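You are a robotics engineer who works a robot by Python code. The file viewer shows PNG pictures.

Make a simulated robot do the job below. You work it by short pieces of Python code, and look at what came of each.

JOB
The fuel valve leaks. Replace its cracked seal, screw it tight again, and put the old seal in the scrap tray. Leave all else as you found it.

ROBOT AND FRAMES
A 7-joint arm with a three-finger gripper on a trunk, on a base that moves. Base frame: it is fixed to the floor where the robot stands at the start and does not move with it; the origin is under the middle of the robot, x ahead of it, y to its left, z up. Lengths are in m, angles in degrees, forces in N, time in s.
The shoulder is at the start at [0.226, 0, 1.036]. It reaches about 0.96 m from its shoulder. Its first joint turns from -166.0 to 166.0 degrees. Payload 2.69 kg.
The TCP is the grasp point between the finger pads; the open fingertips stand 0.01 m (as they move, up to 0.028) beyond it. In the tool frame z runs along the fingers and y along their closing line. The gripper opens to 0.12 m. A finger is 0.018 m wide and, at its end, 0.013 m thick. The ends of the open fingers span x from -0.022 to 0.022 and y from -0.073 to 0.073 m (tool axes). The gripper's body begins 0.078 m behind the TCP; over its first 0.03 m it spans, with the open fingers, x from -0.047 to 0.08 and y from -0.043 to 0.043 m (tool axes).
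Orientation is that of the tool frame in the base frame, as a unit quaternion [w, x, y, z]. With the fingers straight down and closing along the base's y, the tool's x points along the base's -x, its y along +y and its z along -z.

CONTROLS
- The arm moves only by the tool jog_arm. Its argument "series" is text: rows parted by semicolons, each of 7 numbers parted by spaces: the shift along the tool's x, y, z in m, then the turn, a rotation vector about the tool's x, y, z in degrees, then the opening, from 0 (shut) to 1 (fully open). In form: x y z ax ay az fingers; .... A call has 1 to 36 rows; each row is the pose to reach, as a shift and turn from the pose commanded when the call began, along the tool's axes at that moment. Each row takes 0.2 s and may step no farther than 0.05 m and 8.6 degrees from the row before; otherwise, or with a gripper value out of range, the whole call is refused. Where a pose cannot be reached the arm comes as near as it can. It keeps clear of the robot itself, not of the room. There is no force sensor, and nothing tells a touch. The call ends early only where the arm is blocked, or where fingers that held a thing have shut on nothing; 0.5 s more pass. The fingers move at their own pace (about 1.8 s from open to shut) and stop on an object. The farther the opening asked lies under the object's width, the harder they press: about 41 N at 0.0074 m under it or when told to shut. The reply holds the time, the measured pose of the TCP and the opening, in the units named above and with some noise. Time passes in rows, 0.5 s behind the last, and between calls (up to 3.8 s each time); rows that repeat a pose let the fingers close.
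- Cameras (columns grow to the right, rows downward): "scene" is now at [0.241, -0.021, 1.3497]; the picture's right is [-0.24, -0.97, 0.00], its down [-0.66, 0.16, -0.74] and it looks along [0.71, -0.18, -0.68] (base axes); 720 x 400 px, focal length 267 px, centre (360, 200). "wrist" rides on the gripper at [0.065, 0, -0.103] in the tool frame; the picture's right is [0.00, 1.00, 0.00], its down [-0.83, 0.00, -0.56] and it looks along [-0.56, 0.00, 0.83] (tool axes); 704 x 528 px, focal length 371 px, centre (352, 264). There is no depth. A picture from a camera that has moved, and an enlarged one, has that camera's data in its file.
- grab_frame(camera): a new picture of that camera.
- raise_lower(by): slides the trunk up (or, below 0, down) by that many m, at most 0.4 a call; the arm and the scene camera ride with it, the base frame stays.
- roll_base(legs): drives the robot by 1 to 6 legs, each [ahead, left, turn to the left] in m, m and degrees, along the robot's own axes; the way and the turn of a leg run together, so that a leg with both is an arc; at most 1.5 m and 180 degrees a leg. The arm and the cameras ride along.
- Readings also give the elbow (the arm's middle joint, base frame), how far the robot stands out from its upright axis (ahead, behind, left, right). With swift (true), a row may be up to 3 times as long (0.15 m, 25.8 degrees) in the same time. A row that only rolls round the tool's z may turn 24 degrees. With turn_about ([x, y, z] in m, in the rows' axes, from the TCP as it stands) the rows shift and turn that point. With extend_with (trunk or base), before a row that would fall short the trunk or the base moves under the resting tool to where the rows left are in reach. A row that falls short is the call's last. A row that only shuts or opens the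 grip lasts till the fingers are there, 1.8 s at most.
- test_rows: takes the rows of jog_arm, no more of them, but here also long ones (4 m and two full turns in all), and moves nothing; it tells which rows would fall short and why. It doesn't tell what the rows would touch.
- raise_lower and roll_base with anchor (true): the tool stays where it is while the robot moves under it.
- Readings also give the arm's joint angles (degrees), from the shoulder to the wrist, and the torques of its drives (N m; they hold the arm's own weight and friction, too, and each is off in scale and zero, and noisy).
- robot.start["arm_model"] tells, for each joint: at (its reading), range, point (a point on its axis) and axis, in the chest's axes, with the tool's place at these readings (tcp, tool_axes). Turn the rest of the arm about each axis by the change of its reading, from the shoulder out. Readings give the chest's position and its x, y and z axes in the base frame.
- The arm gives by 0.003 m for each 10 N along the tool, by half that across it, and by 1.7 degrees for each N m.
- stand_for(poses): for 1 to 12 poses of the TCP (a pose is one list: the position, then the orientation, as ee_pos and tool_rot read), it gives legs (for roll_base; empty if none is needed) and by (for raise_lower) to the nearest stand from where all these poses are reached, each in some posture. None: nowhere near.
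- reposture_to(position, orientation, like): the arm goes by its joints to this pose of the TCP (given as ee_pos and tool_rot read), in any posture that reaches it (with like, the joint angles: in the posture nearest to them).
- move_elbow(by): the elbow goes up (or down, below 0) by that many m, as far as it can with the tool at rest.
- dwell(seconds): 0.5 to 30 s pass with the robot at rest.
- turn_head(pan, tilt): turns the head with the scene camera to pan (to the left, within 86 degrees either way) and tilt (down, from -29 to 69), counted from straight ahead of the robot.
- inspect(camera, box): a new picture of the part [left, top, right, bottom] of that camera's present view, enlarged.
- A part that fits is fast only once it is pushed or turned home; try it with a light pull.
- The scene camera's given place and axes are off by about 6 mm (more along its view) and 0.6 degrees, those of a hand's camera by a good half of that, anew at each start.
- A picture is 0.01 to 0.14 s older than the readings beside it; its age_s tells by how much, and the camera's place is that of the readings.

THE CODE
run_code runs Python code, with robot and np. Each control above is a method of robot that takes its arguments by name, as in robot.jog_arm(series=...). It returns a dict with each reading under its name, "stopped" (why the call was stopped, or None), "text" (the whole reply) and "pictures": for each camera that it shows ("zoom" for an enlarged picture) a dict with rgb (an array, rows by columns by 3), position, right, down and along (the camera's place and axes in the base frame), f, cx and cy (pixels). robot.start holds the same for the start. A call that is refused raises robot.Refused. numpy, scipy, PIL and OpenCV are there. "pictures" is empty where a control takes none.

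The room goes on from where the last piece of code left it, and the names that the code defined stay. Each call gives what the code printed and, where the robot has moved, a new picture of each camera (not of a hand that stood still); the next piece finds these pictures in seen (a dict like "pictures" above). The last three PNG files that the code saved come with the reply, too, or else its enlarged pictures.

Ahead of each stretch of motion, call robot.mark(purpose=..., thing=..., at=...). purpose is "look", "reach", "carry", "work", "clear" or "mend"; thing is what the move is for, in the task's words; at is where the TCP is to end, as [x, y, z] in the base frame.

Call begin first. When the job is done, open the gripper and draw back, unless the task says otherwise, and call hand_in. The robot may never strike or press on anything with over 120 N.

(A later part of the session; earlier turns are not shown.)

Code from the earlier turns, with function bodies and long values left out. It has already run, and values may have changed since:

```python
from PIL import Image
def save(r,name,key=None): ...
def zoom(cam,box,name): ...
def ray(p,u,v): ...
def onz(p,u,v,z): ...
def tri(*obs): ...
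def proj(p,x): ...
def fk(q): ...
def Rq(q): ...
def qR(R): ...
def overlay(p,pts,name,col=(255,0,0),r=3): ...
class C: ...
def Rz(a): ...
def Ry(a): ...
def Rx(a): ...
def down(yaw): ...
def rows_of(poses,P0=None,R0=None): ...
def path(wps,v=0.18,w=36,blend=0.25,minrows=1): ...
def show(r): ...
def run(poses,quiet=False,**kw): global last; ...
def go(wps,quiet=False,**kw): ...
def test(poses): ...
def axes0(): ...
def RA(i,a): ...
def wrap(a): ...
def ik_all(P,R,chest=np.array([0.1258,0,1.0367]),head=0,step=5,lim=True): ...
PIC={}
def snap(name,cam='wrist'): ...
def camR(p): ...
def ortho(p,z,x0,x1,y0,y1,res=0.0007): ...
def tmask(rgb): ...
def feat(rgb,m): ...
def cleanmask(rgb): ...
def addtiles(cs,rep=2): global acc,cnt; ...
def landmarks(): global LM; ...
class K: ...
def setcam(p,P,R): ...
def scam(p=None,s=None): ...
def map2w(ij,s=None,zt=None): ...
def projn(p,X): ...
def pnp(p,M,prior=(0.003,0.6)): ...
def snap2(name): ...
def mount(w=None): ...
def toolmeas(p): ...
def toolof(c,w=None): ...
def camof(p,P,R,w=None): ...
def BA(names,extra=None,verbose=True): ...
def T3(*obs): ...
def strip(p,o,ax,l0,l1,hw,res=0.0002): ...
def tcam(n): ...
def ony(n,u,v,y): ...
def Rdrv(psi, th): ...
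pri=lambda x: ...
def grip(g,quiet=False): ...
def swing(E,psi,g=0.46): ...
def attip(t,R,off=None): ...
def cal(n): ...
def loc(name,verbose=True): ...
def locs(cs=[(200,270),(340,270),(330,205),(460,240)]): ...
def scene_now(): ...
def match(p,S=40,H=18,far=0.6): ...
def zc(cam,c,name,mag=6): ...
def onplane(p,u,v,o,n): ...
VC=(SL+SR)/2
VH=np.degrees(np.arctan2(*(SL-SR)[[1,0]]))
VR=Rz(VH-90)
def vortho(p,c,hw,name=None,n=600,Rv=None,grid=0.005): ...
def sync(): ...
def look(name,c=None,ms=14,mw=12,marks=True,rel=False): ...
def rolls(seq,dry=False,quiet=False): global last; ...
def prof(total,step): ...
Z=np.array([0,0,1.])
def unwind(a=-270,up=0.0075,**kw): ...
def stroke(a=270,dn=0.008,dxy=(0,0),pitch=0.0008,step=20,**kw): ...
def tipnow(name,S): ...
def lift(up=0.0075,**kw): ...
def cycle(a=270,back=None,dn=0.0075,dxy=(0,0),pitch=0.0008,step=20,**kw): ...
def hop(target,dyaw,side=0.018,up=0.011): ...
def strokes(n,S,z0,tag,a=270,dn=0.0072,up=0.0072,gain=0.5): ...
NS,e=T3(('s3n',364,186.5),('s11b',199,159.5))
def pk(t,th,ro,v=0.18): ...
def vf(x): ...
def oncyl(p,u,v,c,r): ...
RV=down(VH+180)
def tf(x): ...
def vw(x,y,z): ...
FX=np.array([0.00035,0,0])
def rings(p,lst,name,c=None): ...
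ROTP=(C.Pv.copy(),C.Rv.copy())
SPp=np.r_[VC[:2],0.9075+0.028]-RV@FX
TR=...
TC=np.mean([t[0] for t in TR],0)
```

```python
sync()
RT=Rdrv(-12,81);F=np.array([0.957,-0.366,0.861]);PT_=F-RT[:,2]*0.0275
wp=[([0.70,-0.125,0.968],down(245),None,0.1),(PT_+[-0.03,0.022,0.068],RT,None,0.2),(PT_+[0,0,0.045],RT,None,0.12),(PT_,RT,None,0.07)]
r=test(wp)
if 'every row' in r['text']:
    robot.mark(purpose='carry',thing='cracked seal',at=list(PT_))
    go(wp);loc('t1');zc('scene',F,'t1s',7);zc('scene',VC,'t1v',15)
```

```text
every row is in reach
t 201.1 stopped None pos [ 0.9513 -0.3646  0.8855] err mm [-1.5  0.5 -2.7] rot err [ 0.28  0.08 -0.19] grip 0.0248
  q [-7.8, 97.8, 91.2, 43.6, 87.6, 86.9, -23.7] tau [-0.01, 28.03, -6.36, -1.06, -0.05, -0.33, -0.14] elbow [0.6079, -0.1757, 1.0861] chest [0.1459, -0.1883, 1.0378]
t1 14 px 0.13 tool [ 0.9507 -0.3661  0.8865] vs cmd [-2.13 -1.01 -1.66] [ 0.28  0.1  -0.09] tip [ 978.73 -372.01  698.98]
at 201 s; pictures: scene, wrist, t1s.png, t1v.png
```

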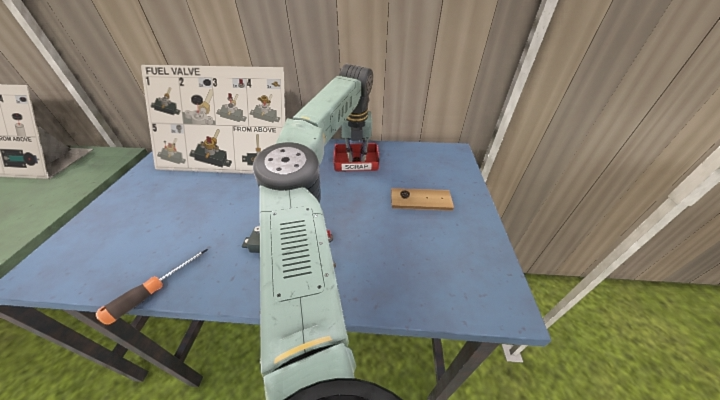

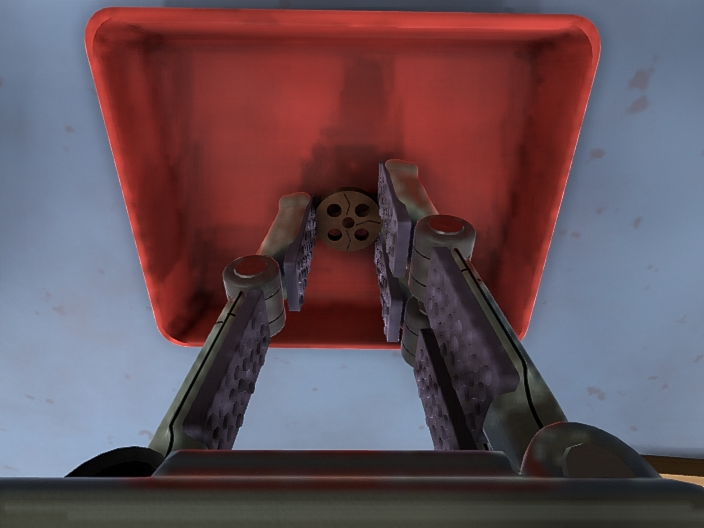

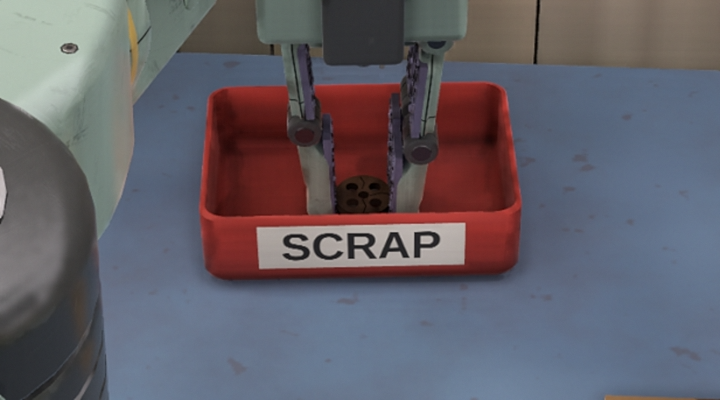

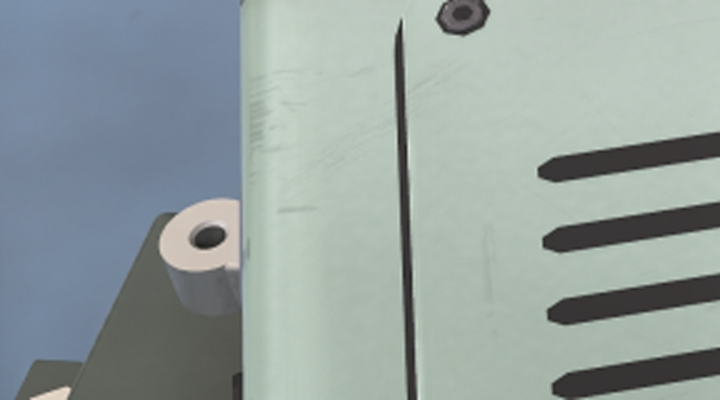

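```python
robot.mark(purpose='clear',thing='cracked seal',at=list(C.P+Z*0.05))
grip(0.31,quiet=True);snap('t2');Image.fromarray(PIC['t2']['rgb']).save('t2.png')
sync()
RN=down(182.5);NP=NS+Z*0.023-RN@FX
robot.mark(purpose='reach',thing='new seal',at=list(NP))
go([(C.P+Z*0.05,None,None,0.1),(C.P+[-0.04,-0.015,0.07],Rdrv(-10,83),None,0.15),(NP+[0.012,0.005,0.045],RN,0.30,0.18),(NP+Z*0.014,RN,0.30,0.07)])
loc('n1');print(tf(NS));locs([(200,200),(460,290),(400,280),(470,230),(440,165)]);zc('scene',NS,'n1s',15);zc('wrist',NS,'n1w',5);
```

```text
t 204.9 stopped None pos [ 0.75   -0.4492  0.9117] err mm [-2.2  1.8  0.9] rot err [ 0.12 -0.11 -0.21] grip 0.0379
  q [-16.1, 101.8, 86.6, 85.1, 78.6, 94.4, -72.1] tau [-0.46, 21.27, -10.05, -1.65, -0.24, -0.18, -0.05] elbow [0.5929, -0.1261, 1.1118] chest [0.1458, -0.1882, 1.0374]
n1 33 px 0.10 tool [ 0.7505 -0.4512  0.9113] vs cmd [-1.72 -0.2   0.51] [ 0.08 -0.12 -0.12] tip [ 750.41 -451.68  721.6 ]
[ 1.99 -0.09 37.51]
scene 161 px 0.034 [-0.09 -0.43 -0.06] [0.006 0.007 0.002] [ 0.2588 -0.205   1.3489]
at 205 s; pictures: scene, wrist, t2.png, n1s.png, n1w.png
```

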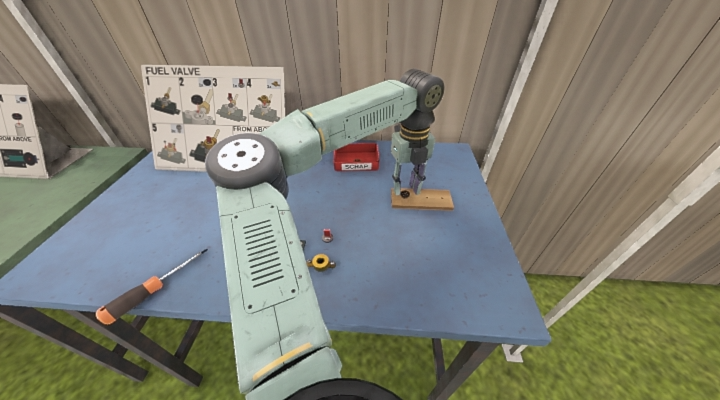

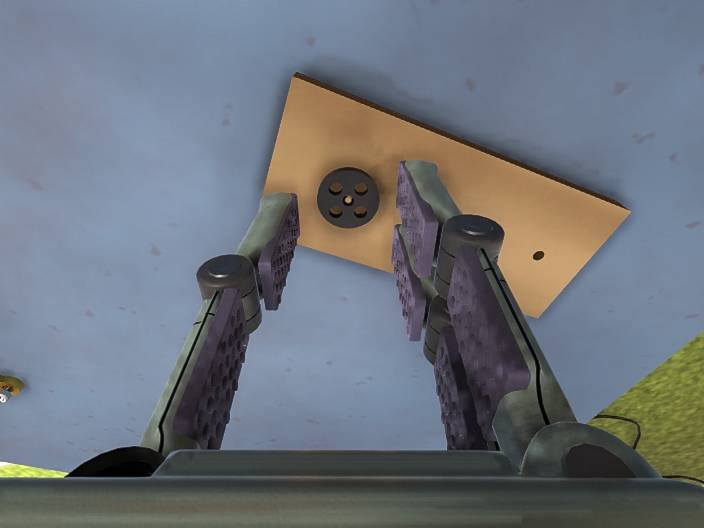

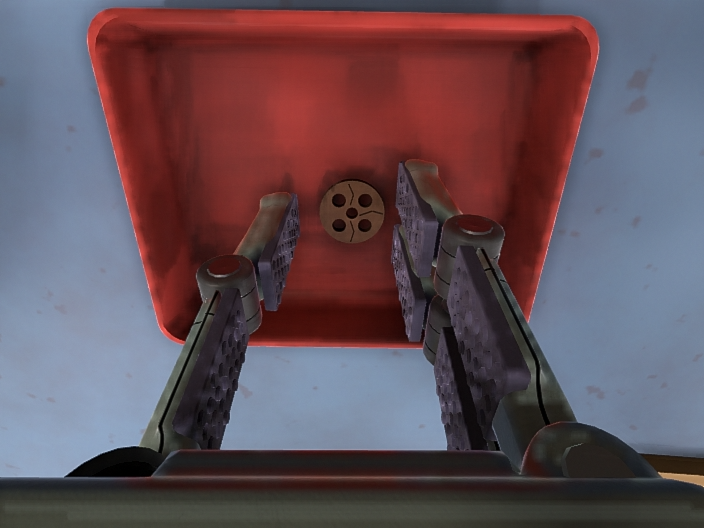

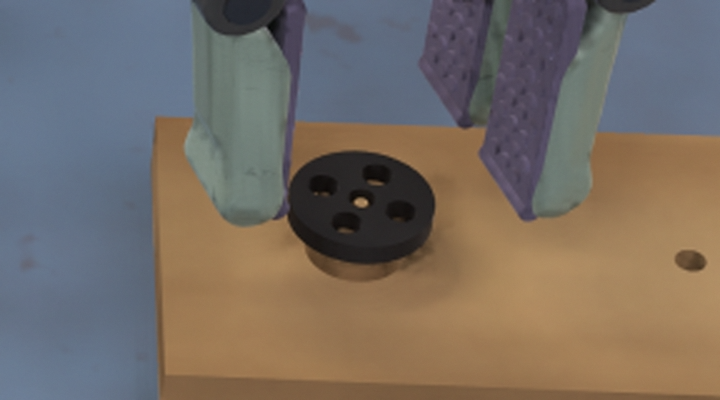

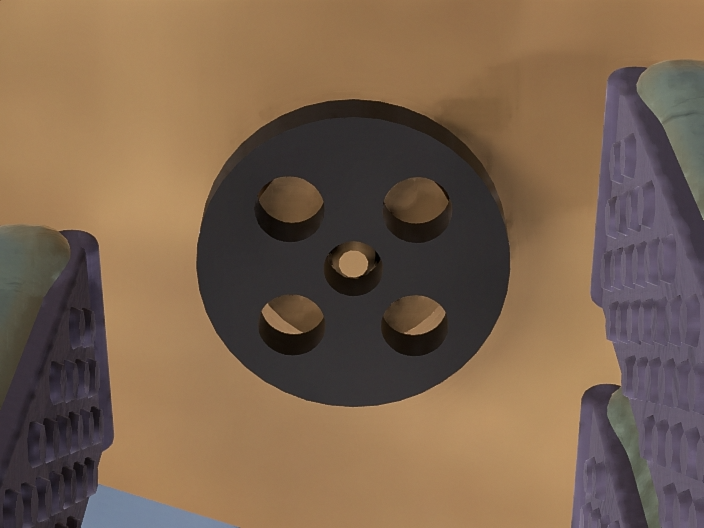

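```python
hs=[T3(('n1s',*a),('n1w',*b)) for a,b in [((322,185.5),(289.5,209)),((376,175),(417.5,210)),((401,211),(414.5,325)),((346.5,222.5),(292,324.5))]]
for x,e in hs: print(tf(x),x,round(e[0]*1000,2))
NS=np.mean([h[0] for h in hs],0);print(NS)
sync();NP=NS+Z*0.0227-RN@FX
go([(NP,RN,0.28,0.03)]);loc('n2');t=tf(NS);print(t)
if abs(t[0]-0.35)<1.0 and abs(t[1])<0.9 and 21.5<t[2]<23.8:
    grip(0);loc('n3');print(tf(NS))
zc('scene',NS,'n3s',15);zc('wrist',NS,'n3w',4);
```

```text
[ 7.03 -5.2  37.09] [ 0.7574 -0.4457  0.8742] 0.04
[ 6.95  5.26 37.16] [ 0.7577 -0.4561  0.8742] 0.02
[-3.45  5.33 37.05] [ 0.7473 -0.4566  0.8742] 0.13
[-3.44 -5.1  37.09] [ 0.7469 -0.4462  0.8742] 0.07
[ 0.7523 -0.4512  0.8742]
t 206.1 stopped None pos [ 0.7537 -0.4497  0.8975] err mm [1.7 1.5 0.6] rot err [ 0.12 -0.11 -0.21] grip 0.0344
  q [-16.0, 100.8, 87.6, 85.1, 79.5, 93.3, -71.9] tau [-0.31, 21.0, -9.78, -1.92, -0.09, -0.19, -0.04] elbow [0.5974, -0.1235, 1.1074] chest [0.1459, -0.1882, 1.0374]
n2 23 px 0.08 tool [ 0.7531 -0.451   0.8978] vs cmd [1.15 0.16 0.84] [ 0.06 -0.1  -0.14] tip [ 753.   -451.53  708.06]
[-0.85  0.14 23.54]
at 206 s; pictures: scene, wrist, n3s.png, n3w.png
```

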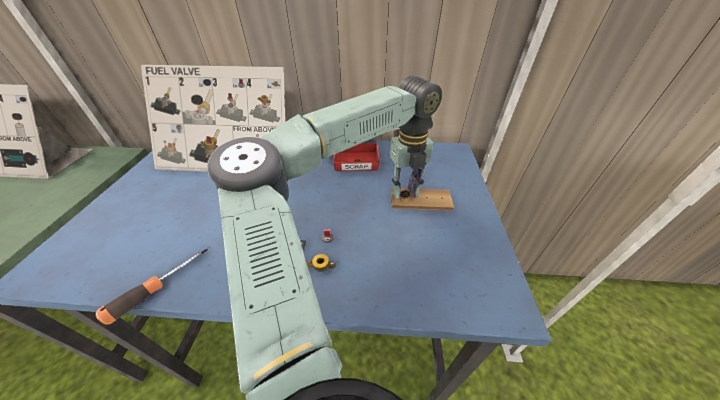

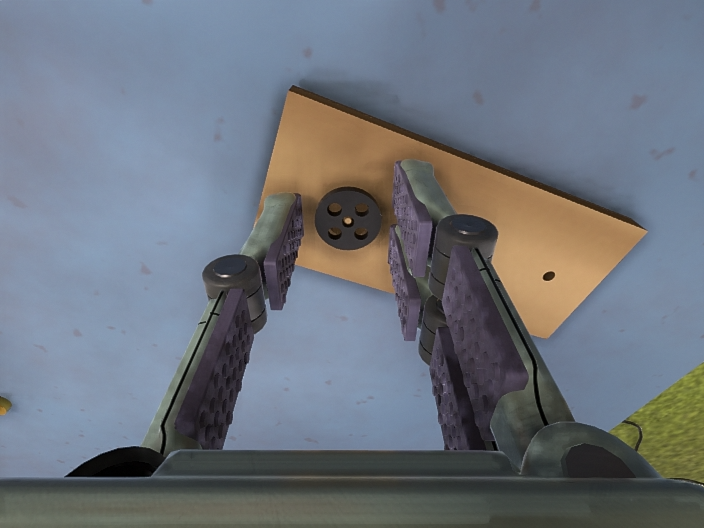

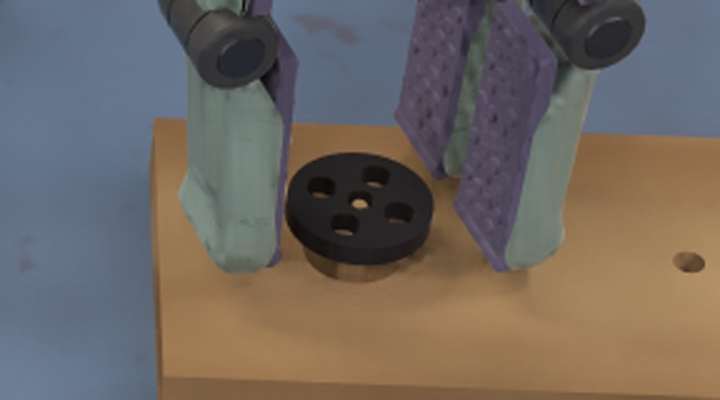

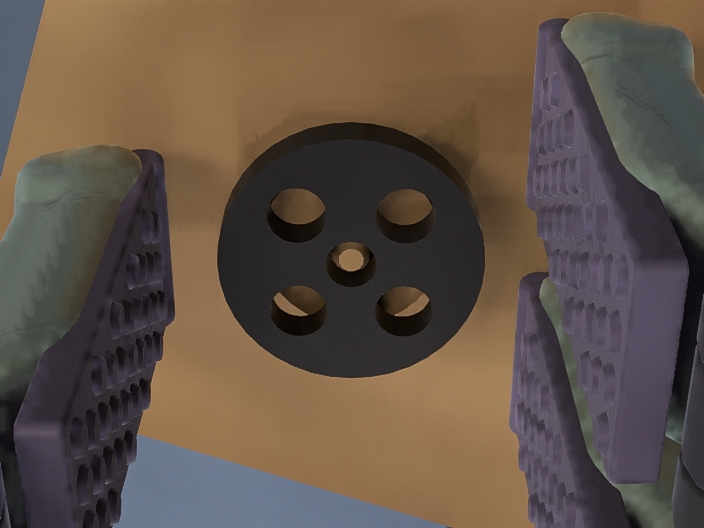

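```python
P=C.P+[-0.0008,0,-0.0009]
run([(P,C.R,0.26),(P,C.R,0)]);loc('n3');print(tf(NS))
zc('scene',NS,'n3s',15);zc('wrist',NS,'n3w',4);
```

```text
t 207.0 stopped None pos [ 0.753  -0.4511  0.8961] err mm [1.8 0.1 0.1] rot err [-0.23 -0.    0.02] grip 0.0252
  q [-16.3, 100.7, 87.6, 85.5, 79.5, 93.1, -72.3] tau [0.07, 21.17, -10.0, -1.91, -0.22, -0.15, -0.04] elbow [0.5944, -0.1233, 1.1076] chest [0.1459, -0.1882, 1.0374]
n3 22 px 0.08 tool [ 0.7522 -0.4509  0.8963] vs cmd [1.04 0.28 0.25] [-0.17 -0.08  0.12] tip [ 752.02 -452.19  706.56]
[ 0.07  0.2  22.05]
at 207 s; pictures: scene, wrist, n3s.png, n3w.png
```

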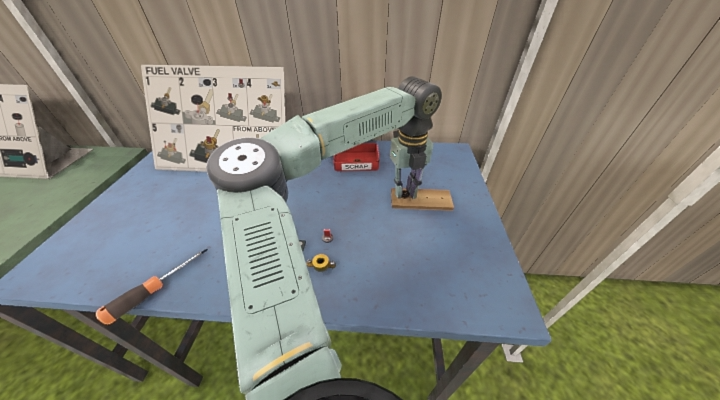

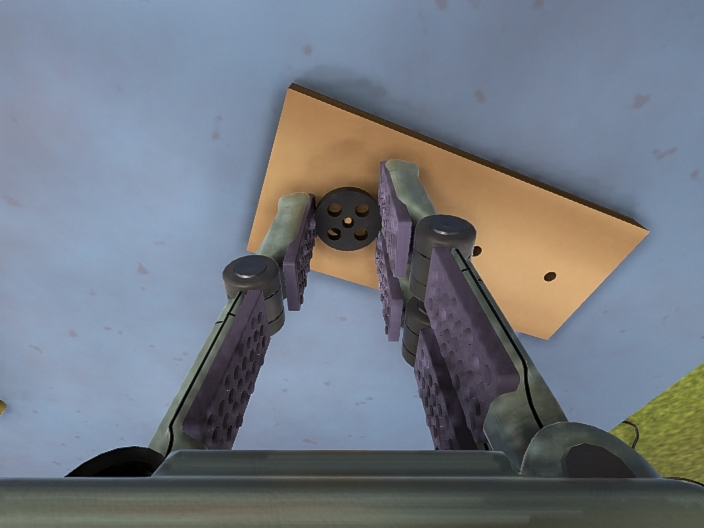

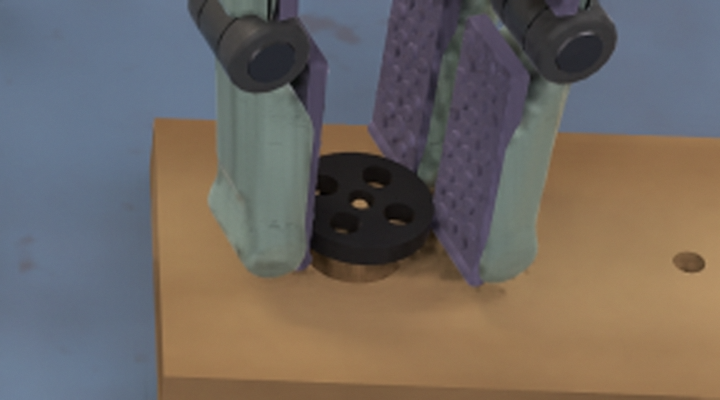

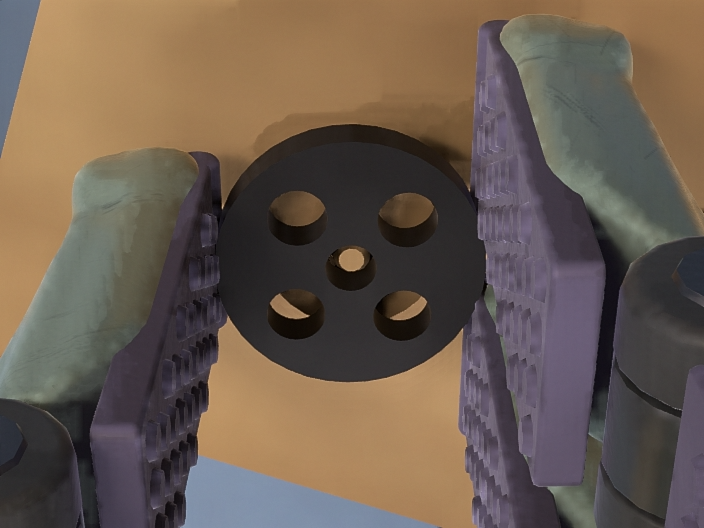

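```python
sync()
SP2=np.r_[VC[:2],0.9465]
robot.mark(purpose='carry',thing='new seal',at=[VC[0],VC[1],0.9343])
go([(C.P+Z*0.012,None,None,0.025),(C.P+[-0.005,0.025,0.06],down(188),None,0.12),(SP2+[0.003,-0.02,0.03],RV,None,0.19),(SP2+Z*0.018,RV,None,0.08),(SP2,RV,None,0.04)])
loc('n4');print(tf(VC));locs();zc('scene',VC,'n4s',15);zc('wrist',VC+Z*0.005,'n4w',4);
```

```text
t 211.4 stopped None pos [ 0.6836 -0.1011  0.9456] err mm [ 0.1  1.9 -0.9] rot err [-0.2   0.28  0.05] grip 0.0252
  q [-68.9, 105.6, 79.0, 109.8, 71.2, 94.9, -114.8] tau [-0.35, 16.49, -9.52, -2.65, -0.16, -0.19, -0.05] elbow [0.4033, 0.1205, 1.1377] chest [0.1459, -0.1882, 1.0382]
n4 30 px 0.09 tool [ 0.6858 -0.1015  0.9462] vs cmd [ 2.23  1.53 -0.28] [-0.02  0.33  0.15] tip [ 685.18 -102.26  756.52]
[-2.09 -1.47 31.65]
scene 123 px 0.031 [-0.03 -0.31 -0.05] [-0.     0.002 -0.001] [ 0.2589 -0.2049  1.3497]
at 211 s; pictures: scene, wrist, n4s.png, n4w.png
```

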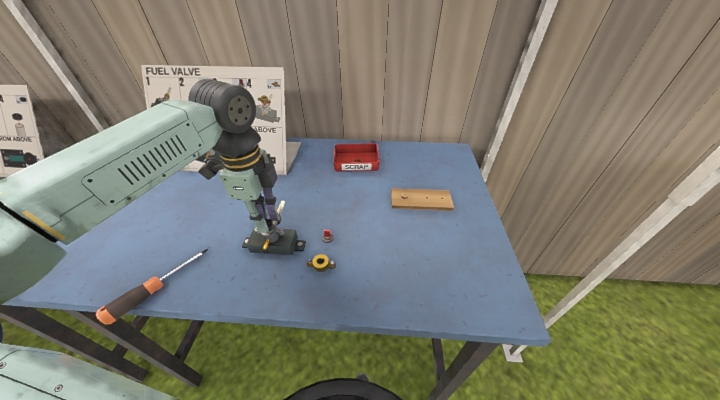

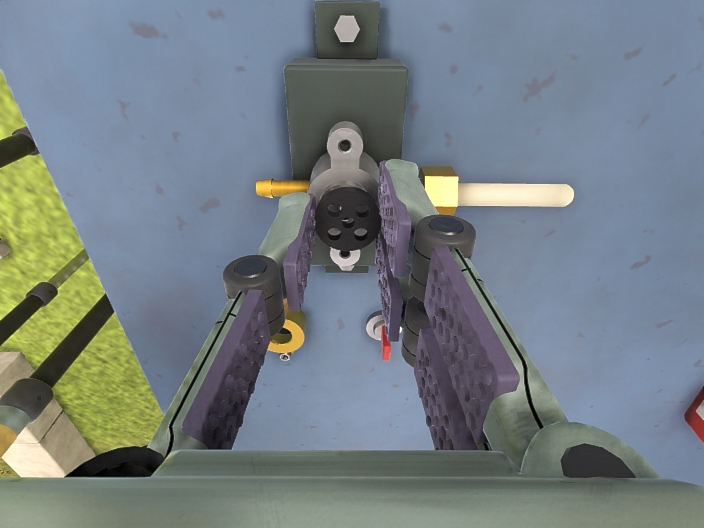

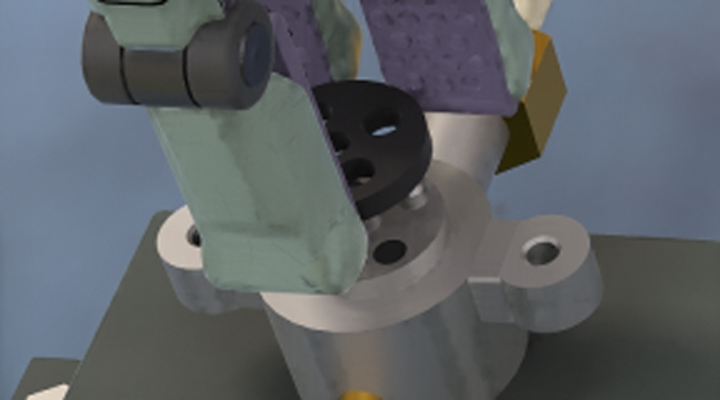

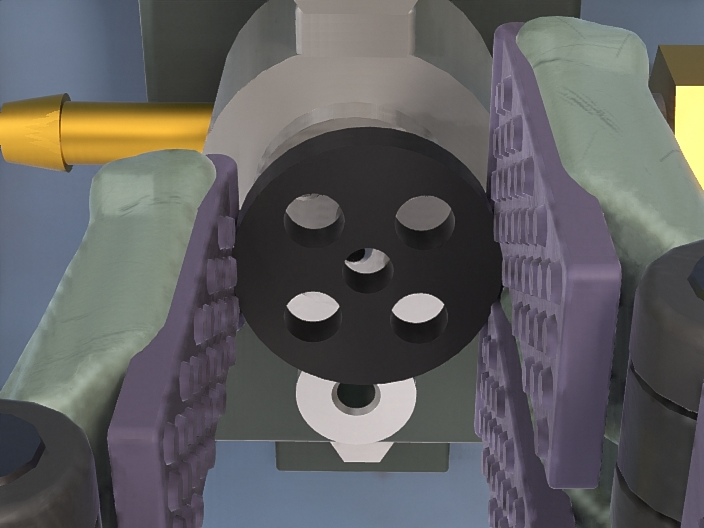

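```python
def ontz(n,u,v,z):
    o,d=ray(tcam(n),u,v);return o+d*(z-o[2])/d[2]
H=np.array([ontz('n4w',*u,0.02205) for u in [(314,221),(425,222.5),(419,318),(314,316.5)]]);SC=H.mean(0)
an=(np.degrees(np.arctan2(H[:,1]-SC[1],H[:,0]-SC[0]))%90-45);print(SC*1000,an,np.linalg.norm(H-SC,axis=1))
for a,b in [((381,123),(419,318)),((358,171),(314,316.5))]:
    x,e=T3(('n4s',*a),('n4w',*b));print(tf(x),e[0]*1000)
PIN=vw(0.1,0.15,0.9176)
RS=down(VH+180+an.mean())
sync()
def sealat(z): return np.r_[PIN[:2],z]-RS@SC
go([(sealat(0.9222),RS,None,0.012)]);loc('n5');print('seal',vf(C.Pv+C.Rv@SC))
zc('scene',VC,'n5s',15);zc('wrist',VC+Z*0.005,'n5w',4);
```

```text
[-0.3691  0.1156 22.05  ] [0.8328 1.4227 1.3036 1.058 ] [0.0073 0.0074 0.0073 0.0074]
[-5.54  5.07 22.01] 0.07085139118441712
[-5.38 -5.   21.54] 0.23595624802569842
t 212.2 stopped None pos [ 0.6823 -0.1014  0.9455] err mm [-1.4  1.1  1.2] rot err [-0.25 -0.04 -0.37] grip 0.0252
  q [-69.4, 105.6, 78.9, 110.8, 71.5, 94.3, -116.0] tau [-0.56, 16.1, -9.81, -2.67, -0.1, -0.18, -0.12] elbow [0.397, 0.1231, 1.1412] chest [0.1459, -0.1882, 1.0382]
n5 31 px 0.07 tool [ 0.6836 -0.1027  0.9446] vs cmd [-0.06 -0.14  0.37] [-0.09 -0.1  -0.24] tip [ 684.46 -103.66  754.92]
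seal [  0.1  -0.  922.6]
at 212 s; pictures: scene, wrist, n5s.png, n5w.png
```

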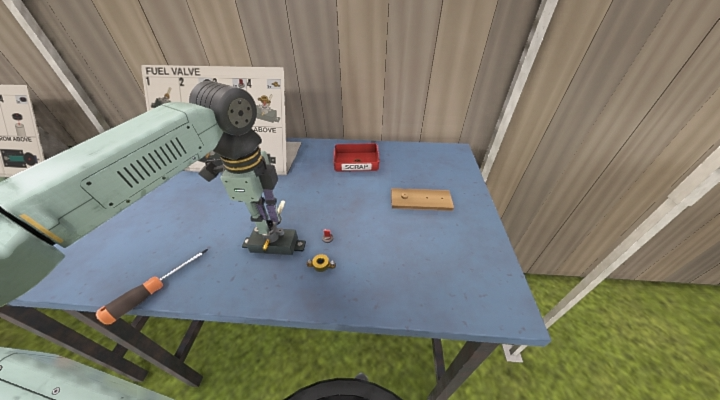

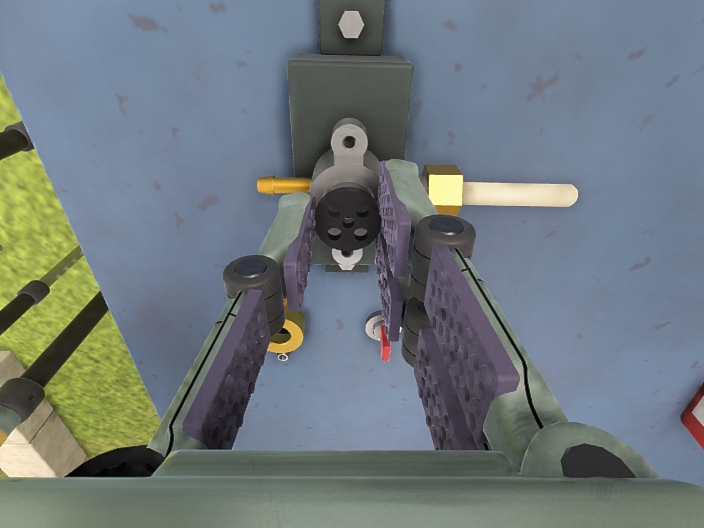

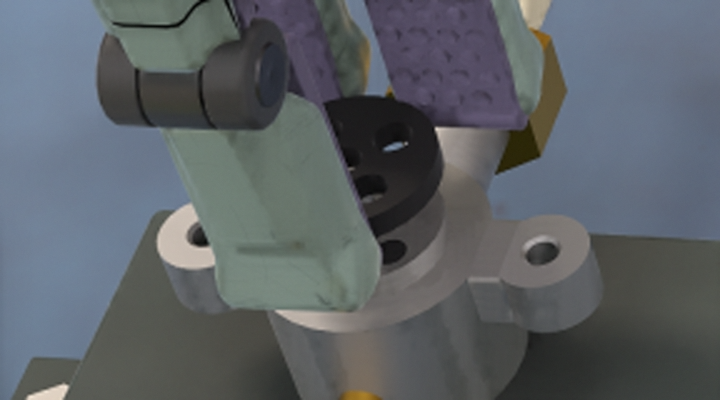

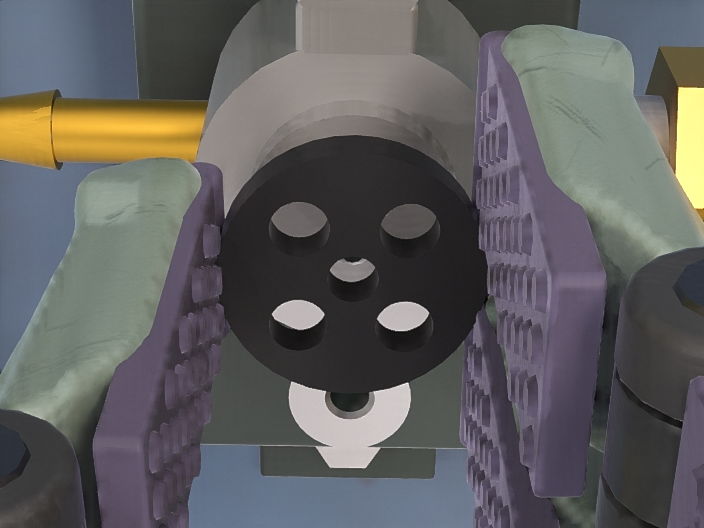

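```python
robot.mark(purpose='work',thing='new seal',at=list(sealat(0.9123)))
go([(C.P-Z*0.005,None,None,0.01)]);loc('n6');print('seal',vf(C.Pv+C.Rv@SC))
if (C.Pv-C.P)[2]<0.0015:
    go([(C.P-Z*0.0075,None,None,0.01)]);loc('n7');print('seal',vf(C.Pv+C.Rv@SC))
zc('scene',VC,'n7s',15);zc('wrist',VC,'n7w',4);
```

```text
t 213.5 stopped None pos [ 0.6826 -0.1023  0.9408] err mm [-1.1  0.2  1.5] rot err [-0.12 -0.23 -0.37] grip 0.0252
  q [-69.4, 105.3, 79.4, 111.1, 71.9, 93.8, -116.1] tau [0.04, 16.36, -9.39, -2.69, -0.1, -0.17, -0.11] elbow [0.4008, 0.121, 1.1374] chest [0.1459, -0.1882, 1.0382]
n6 31 px 0.11 tool [ 0.6836 -0.1029  0.9399] vs cmd [-0.02 -0.4   0.66] [-0.18 -0.16 -0.24] tip [ 684.69 -104.21  750.22]
seal [  0.3  -0.3 917.9]
t 215.0 stopped None pos [ 0.6824 -0.1018  0.9353] err mm [-1.3  0.7  3.5] rot err [-0.21 -0.3  -0.28] grip 0.0252
  q [-69.5, 104.9, 79.9, 111.5, 72.5, 93.3, -116.2] tau [-0.44, 14.73, -7.14, -1.84, -0.13, -0.22, -0.07] elbow [0.4007, 0.1204, 1.1345] chest [0.1448, -0.1893, 1.0385]
n7 28 px 0.10 tool [ 0.6838 -0.103   0.9353] vs cmd [ 0.09 -0.42  3.51] [-0.17 -0.4  -0.23] tip [ 685.59 -104.2   745.57]
seal [  0.5  -0.2 913.2]
at 215 s; pictures: scene, wrist, n7s.png, n7w.png
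```

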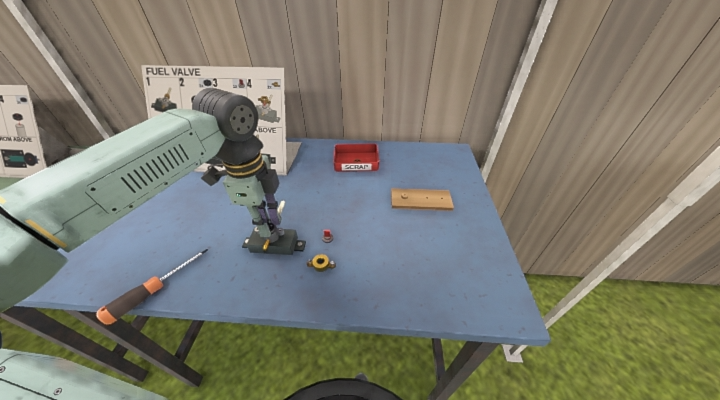

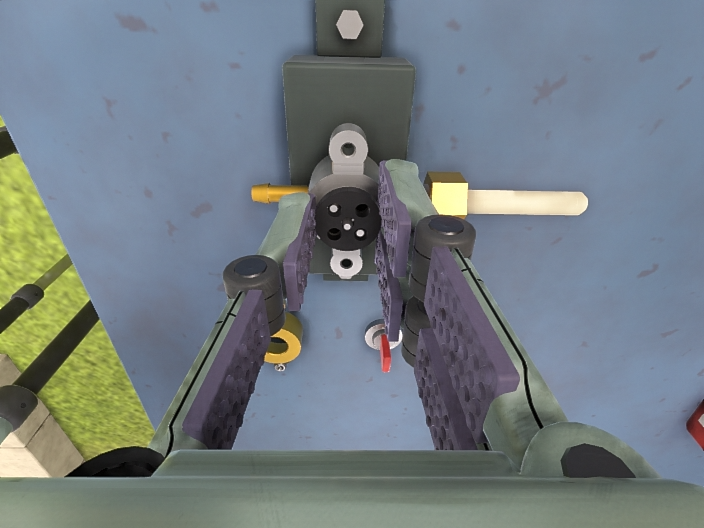

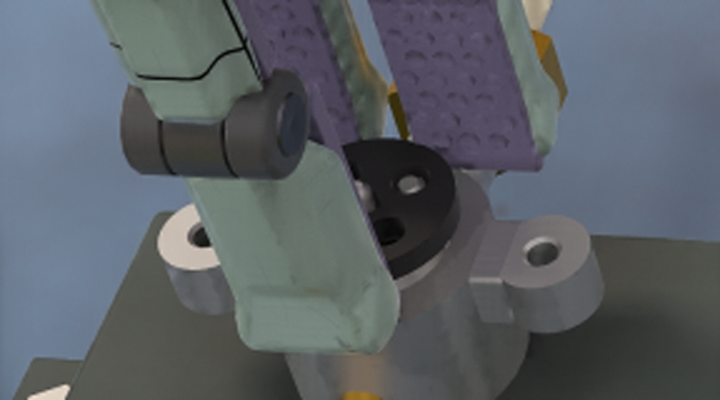

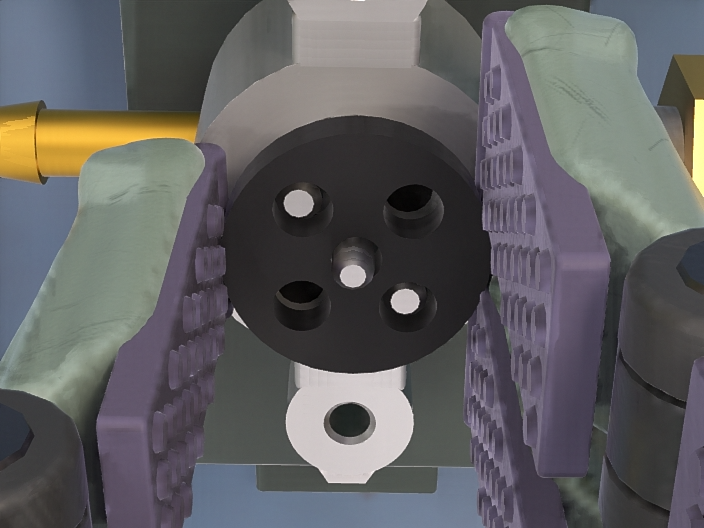

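```python
go([(C.P+VR@[-0.0004,0.0004,-0.0025],None,None,0.008)]);loc('n8');print('seal',vf(C.Pv+C.Rv@SC));zc('wrist',VC,'n8w',4)
go([(C.P+Z*0.0068,None,None,0.012)]);loc('n9');print('seal',vf(C.Pv+C.Rv@SC))
zc('scene',VC,'n9s',15);zc('wrist',VC,'n9w',4);
```

```text
t 216.0 stopped None pos [ 0.6824 -0.1018  0.9353] err mm [-1.   0.2  6. ] rot err [-0.26 -0.62 -0.37] grip 0.0252
  q [-69.6, 104.8, 79.8, 111.5, 72.6, 93.1, -116.1] tau [-0.79, 12.91, -4.15, -2.26, 0.29, -0.16, -0.02] elbow [0.3986, 0.1203, 1.1374] chest [0.1446, -0.1894, 1.0385]
n8 31 px 0.11 tool [ 0.6837 -0.1029  0.9351] vs cmd [ 0.28 -0.88  5.87] [-0.27 -0.55 -0.26] tip [ 686.02 -104.49  745.44]
seal [  0.5  -0.2 913.1]
t 217.4 stopped None pos [ 0.6823 -0.1022  0.936 ] err mm [-1.1 -0.2 -0.1] rot err [-0.09 -0.07 -0.37] grip 0.0252
  q [-69.5, 105.1, 79.8, 111.3, 72.1, 93.5, -116.1] tau [-0.27, 16.85, -9.37, -2.78, -0.28, -0.02, -0.05] elbow [0.3988, 0.1223, 1.137] chest [0.1452, -0.1893, 1.0382]
n9 31 px 0.12 tool [ 0.6833 -0.1029  0.9363] vs cmd [-0.09 -0.91  0.22] [-0.16 -0.16 -0.24] tip [ 684.36 -104.15  746.58]
seal [ -0.   -0.4 914.2]
at 217 s; pictures: scene, wrist, n8w.png, n9s.png, n9w.png
```

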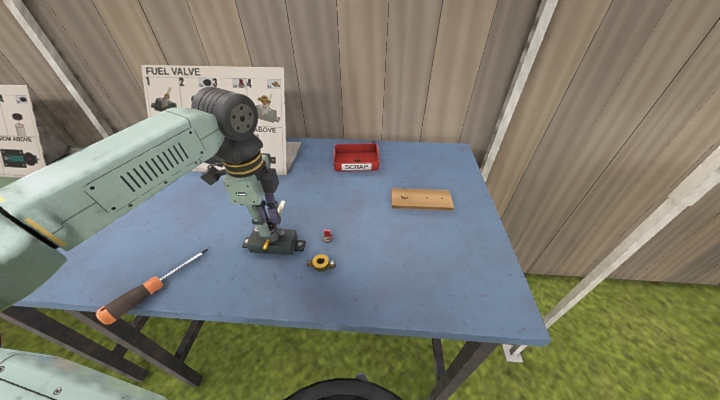

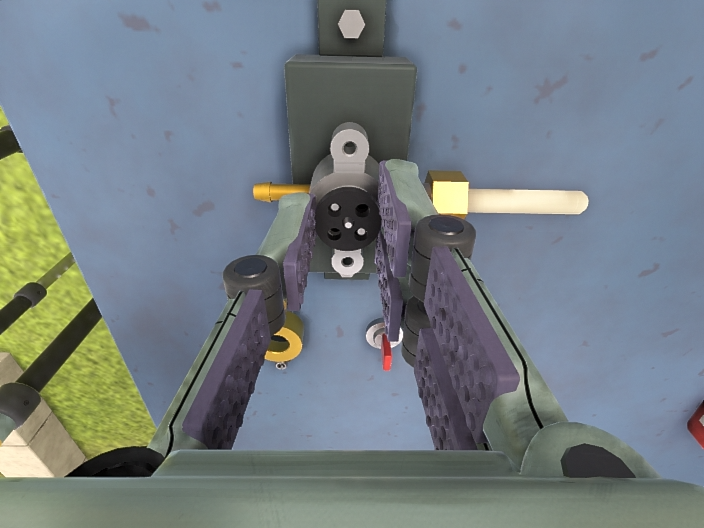

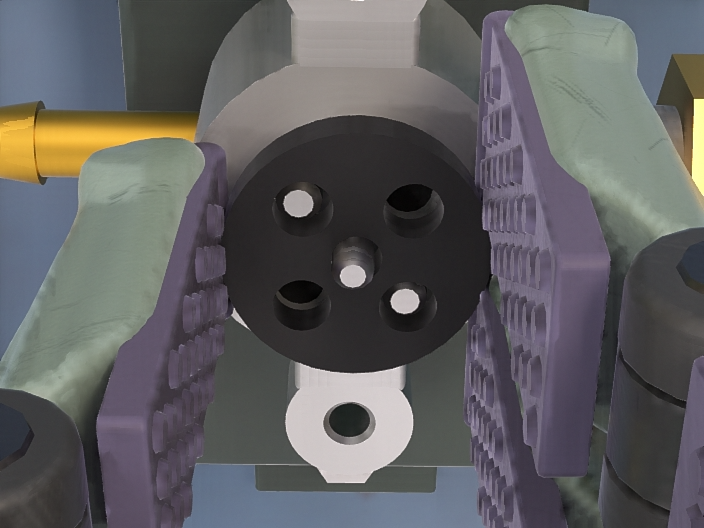

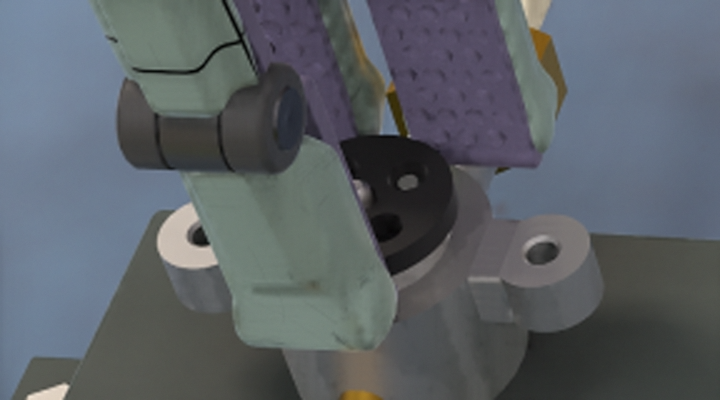

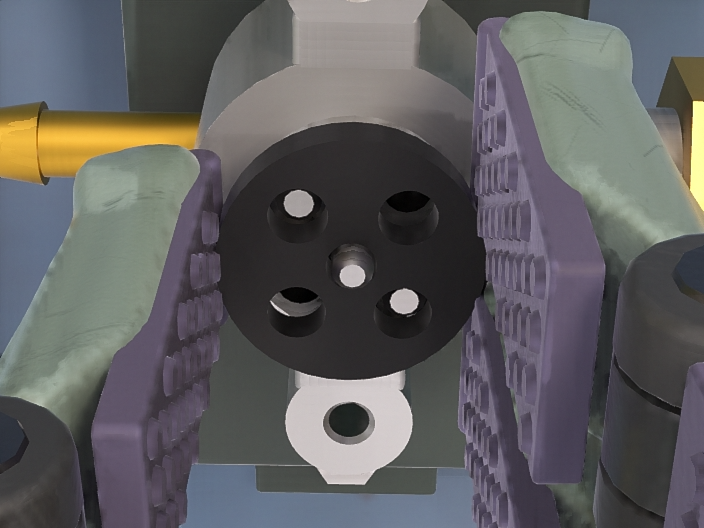

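```python
P=C.P+VR@[0,0.0006,0]
run([(P-Z*0.0004,C.R,0),(P-Z*0.0014,C.R,0),(P-Z*0.002,C.R,0)]);loc('n10');print('seal',vf(C.Pv+C.Rv@SC))
robot.mark(purpose='clear',thing='new seal',at=list(C.P+Z*0.025))
run([(C.P+Z*0.0008,C.R,0.2),(C.P+Z*0.001,C.R,0.24),(C.P+Z*0.001,C.R,0.29)],quiet=True);loc('n11');zc('wrist',VC,'n11w',4)
sync()
LP2=ROTP[0]+RV@np.array([-0.0004,-0.0001,0])+Z*0.0003
robot.mark(purpose='reach',thing='valve rotor',at=list(LP2))
go([(C.P+Z*0.022,RV,None,0.07),(vw(12,-55,0.962),RV,0.24,0.12),(LP2+Z*0.045,RV,0.16,0.12),(LP2+Z*0.008,RV,0.16,0.06)])
loc('q1');locs();zc('scene',VC,'q1v',15);zc('wrist',LP2-Z*0.02,'q1w',3);
```

```text
t 218.2 stopped None pos [ 0.6827 -0.1005  0.9361] err mm [-0.9  1.   2. ] rot err [-0.09 -0.07 -0.37] grip 0.0252
  q [-69.6, 105.0, 79.9, 111.3, 72.3, 93.4, -116.1] tau [-0.12, 15.99, -8.94, -2.63, -0.11, -0.07, -0.07] elbow [0.4002, 0.1248, 1.1361] chest [0.1452, -0.1893, 1.0383]
n10 29 px 0.08 tool [ 0.6836 -0.1022  0.9352] vs cmd [-0.   -0.78  1.18] [-0.18 -0.19 -0.23] tip [ 684.76 -103.51  745.54]
seal [  0.    0.4 913.2]
n11 33 px 0.10 tool [ 0.6833 -0.1017  0.9355] vs cmd [-0.31 -0.2   0.47] [-0.2  -0.23 -0.25] tip [ 684.56 -103.01  745.83]
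t 222.4 stopped None pos [ 0.67   -0.2276  0.8965] err mm [-1.5  0.1 -2.2] rot err [ 0.25  0.04 -0.11] grip 0.0191
  q [-55.1, 106.7, 85.0, 116.7, 73.0, 87.3, -133.4] tau [-0.44, 15.51, -9.27, -2.77, -0.15, -0.15, -0.04] elbow [0.4725, 0.0753, 1.1399] chest [0.1459, -0.1879, 1.0344]
q1 34 px 0.12 tool [ 0.6717 -0.2285  0.8981] vs cmd [ 0.21 -0.73 -0.64] [0.44 0.04 0.08] tip [ 672.02 -227.69  708.41]
scene 111 px 0.032 [-0.06 -0.3  -0.04] [-0.    -0.003 -0.004] [ 0.2589 -0.2049  1.348 ]
at 222 s; pictures: scene, wrist, n11w.png, q1v.png, q1w.png
```

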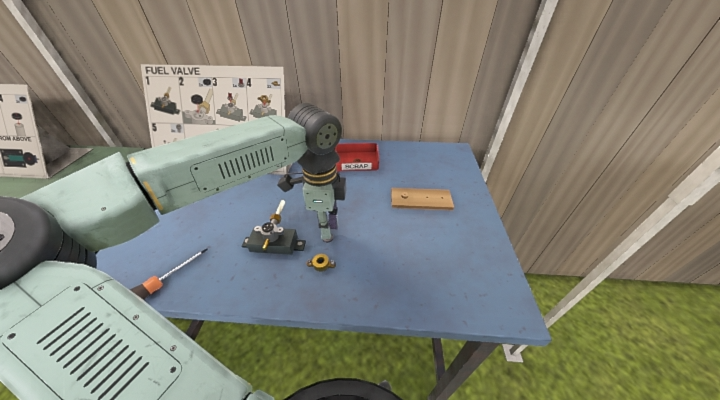

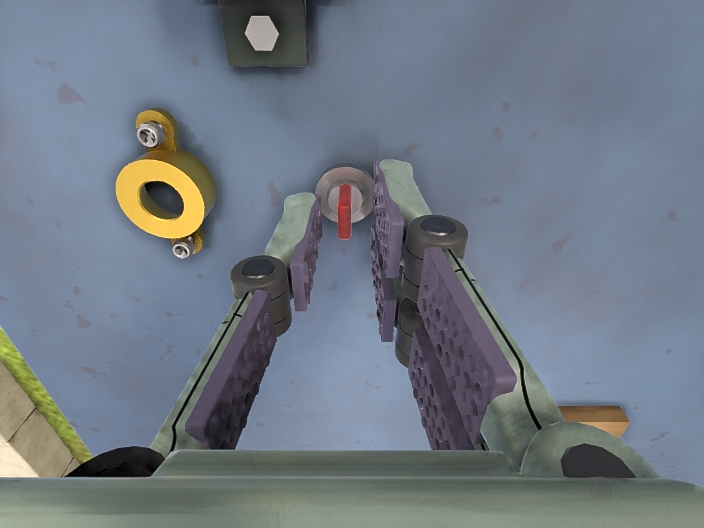

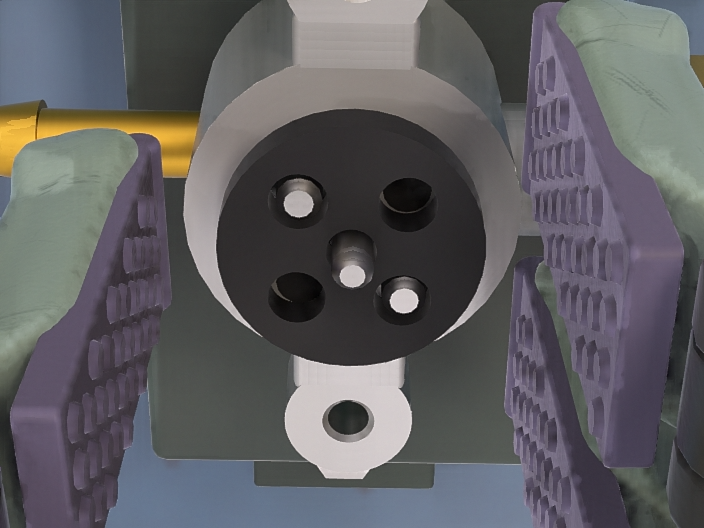

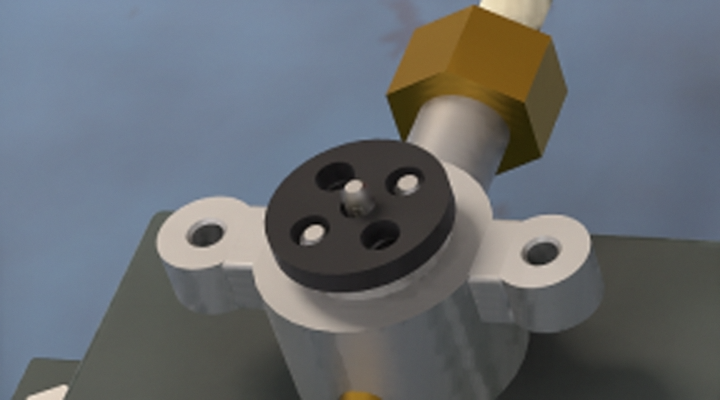

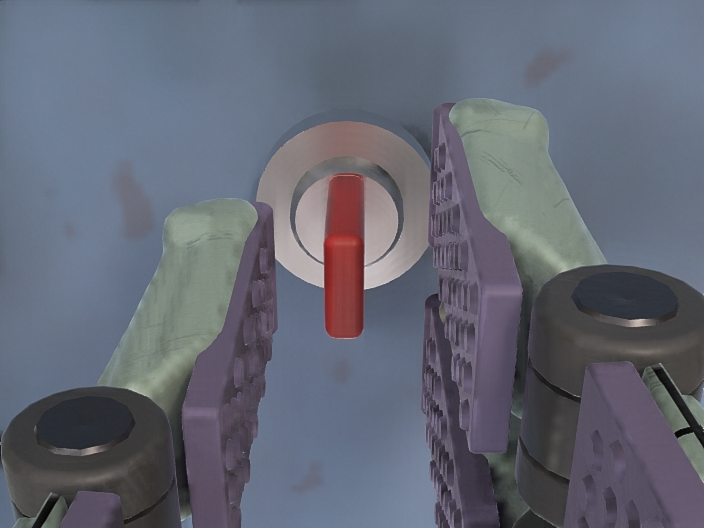

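```python
a=onz(cal('q1w'),344,288,0.8804);b=onz(cal('r7w'),345,330,0.8804);c=onz(cal('q1w'),345,208,0.8545);d=onz(cal('q1w'),346.5,219,0.8595);print(a,b,c,d)
RC=(a+b+c+d)/4
sync();LP2=np.r_[RC[:2],0.8907]-RV@FX
go([(LP2,RV,0.11,0.03)]);loc('q2');t=tf(np.r_[RC[:2],0.872]);print(t)
if abs(t[0]-0.35)<1.0 and abs(t[1])<1.2:
    grip(0);loc('q3');print(tf(np.r_[RC[:2],0.872]));ROTB=C.Pv[2]-K.zt;print(ROTB)
zc('scene',RC,'q3s',12);zc('wrist',C.Pv+C.Rv@[0,0,0.031],'q3w',3);
```

```text
[ 0.6711 -0.2261  0.8804] [ 0.6711 -0.226   0.8804] [ 0.6706 -0.2266  0.8545] [ 0.671  -0.2262  0.8595]
t 223.3 stopped None pos [ 0.6699 -0.2264  0.8914] err mm [-0.9  0.1  0.7] rot err [-0.13  0.19 -0.05] grip 0.0147
  q [-55.7, 106.0, 85.5, 117.3, 73.5, 86.5, -133.3] tau [0.34, 15.46, -9.22, -2.68, -0.1, -0.17, -0.1] elbow [0.47, 0.0727, 1.1372] chest [0.1459, -0.1879, 1.0344]
q2 31 px 0.09 tool [ 0.6699 -0.2263  0.8912] vs cmd [-0.9   0.2   0.45] [-0.1   0.17  0.08] tip [ 669.89 -227.36  701.45]
[ 0.49  0.96 19.15]
t 224.3 stopped None pos [ 0.6699 -0.2267  0.8911] err mm [-0.9 -0.2  0.4] rot err [-0.13  0.19 -0.05] grip 0.0052
  q [-55.7, 106.0, 85.5, 117.3, 73.5, 86.5, -133.3] tau [-0.12, 15.79, -9.52, -2.72, -0.19, -0.08, -0.09] elbow [0.47, 0.0727, 1.1372] chest [0.1459, -0.1879, 1.0344]
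q3 29 px 0.12 tool [ 0.6699 -0.2268  0.8907] vs cmd [-0.91 -0.22  0.04] [-0.09  0.17  0.07] tip [ 669.87 -227.75  701.04]
[ 0.89  0.84 18.73]
0.04044291846971104
at 224 s; pictures: scene, wrist, q3s.png, q3w.png
```

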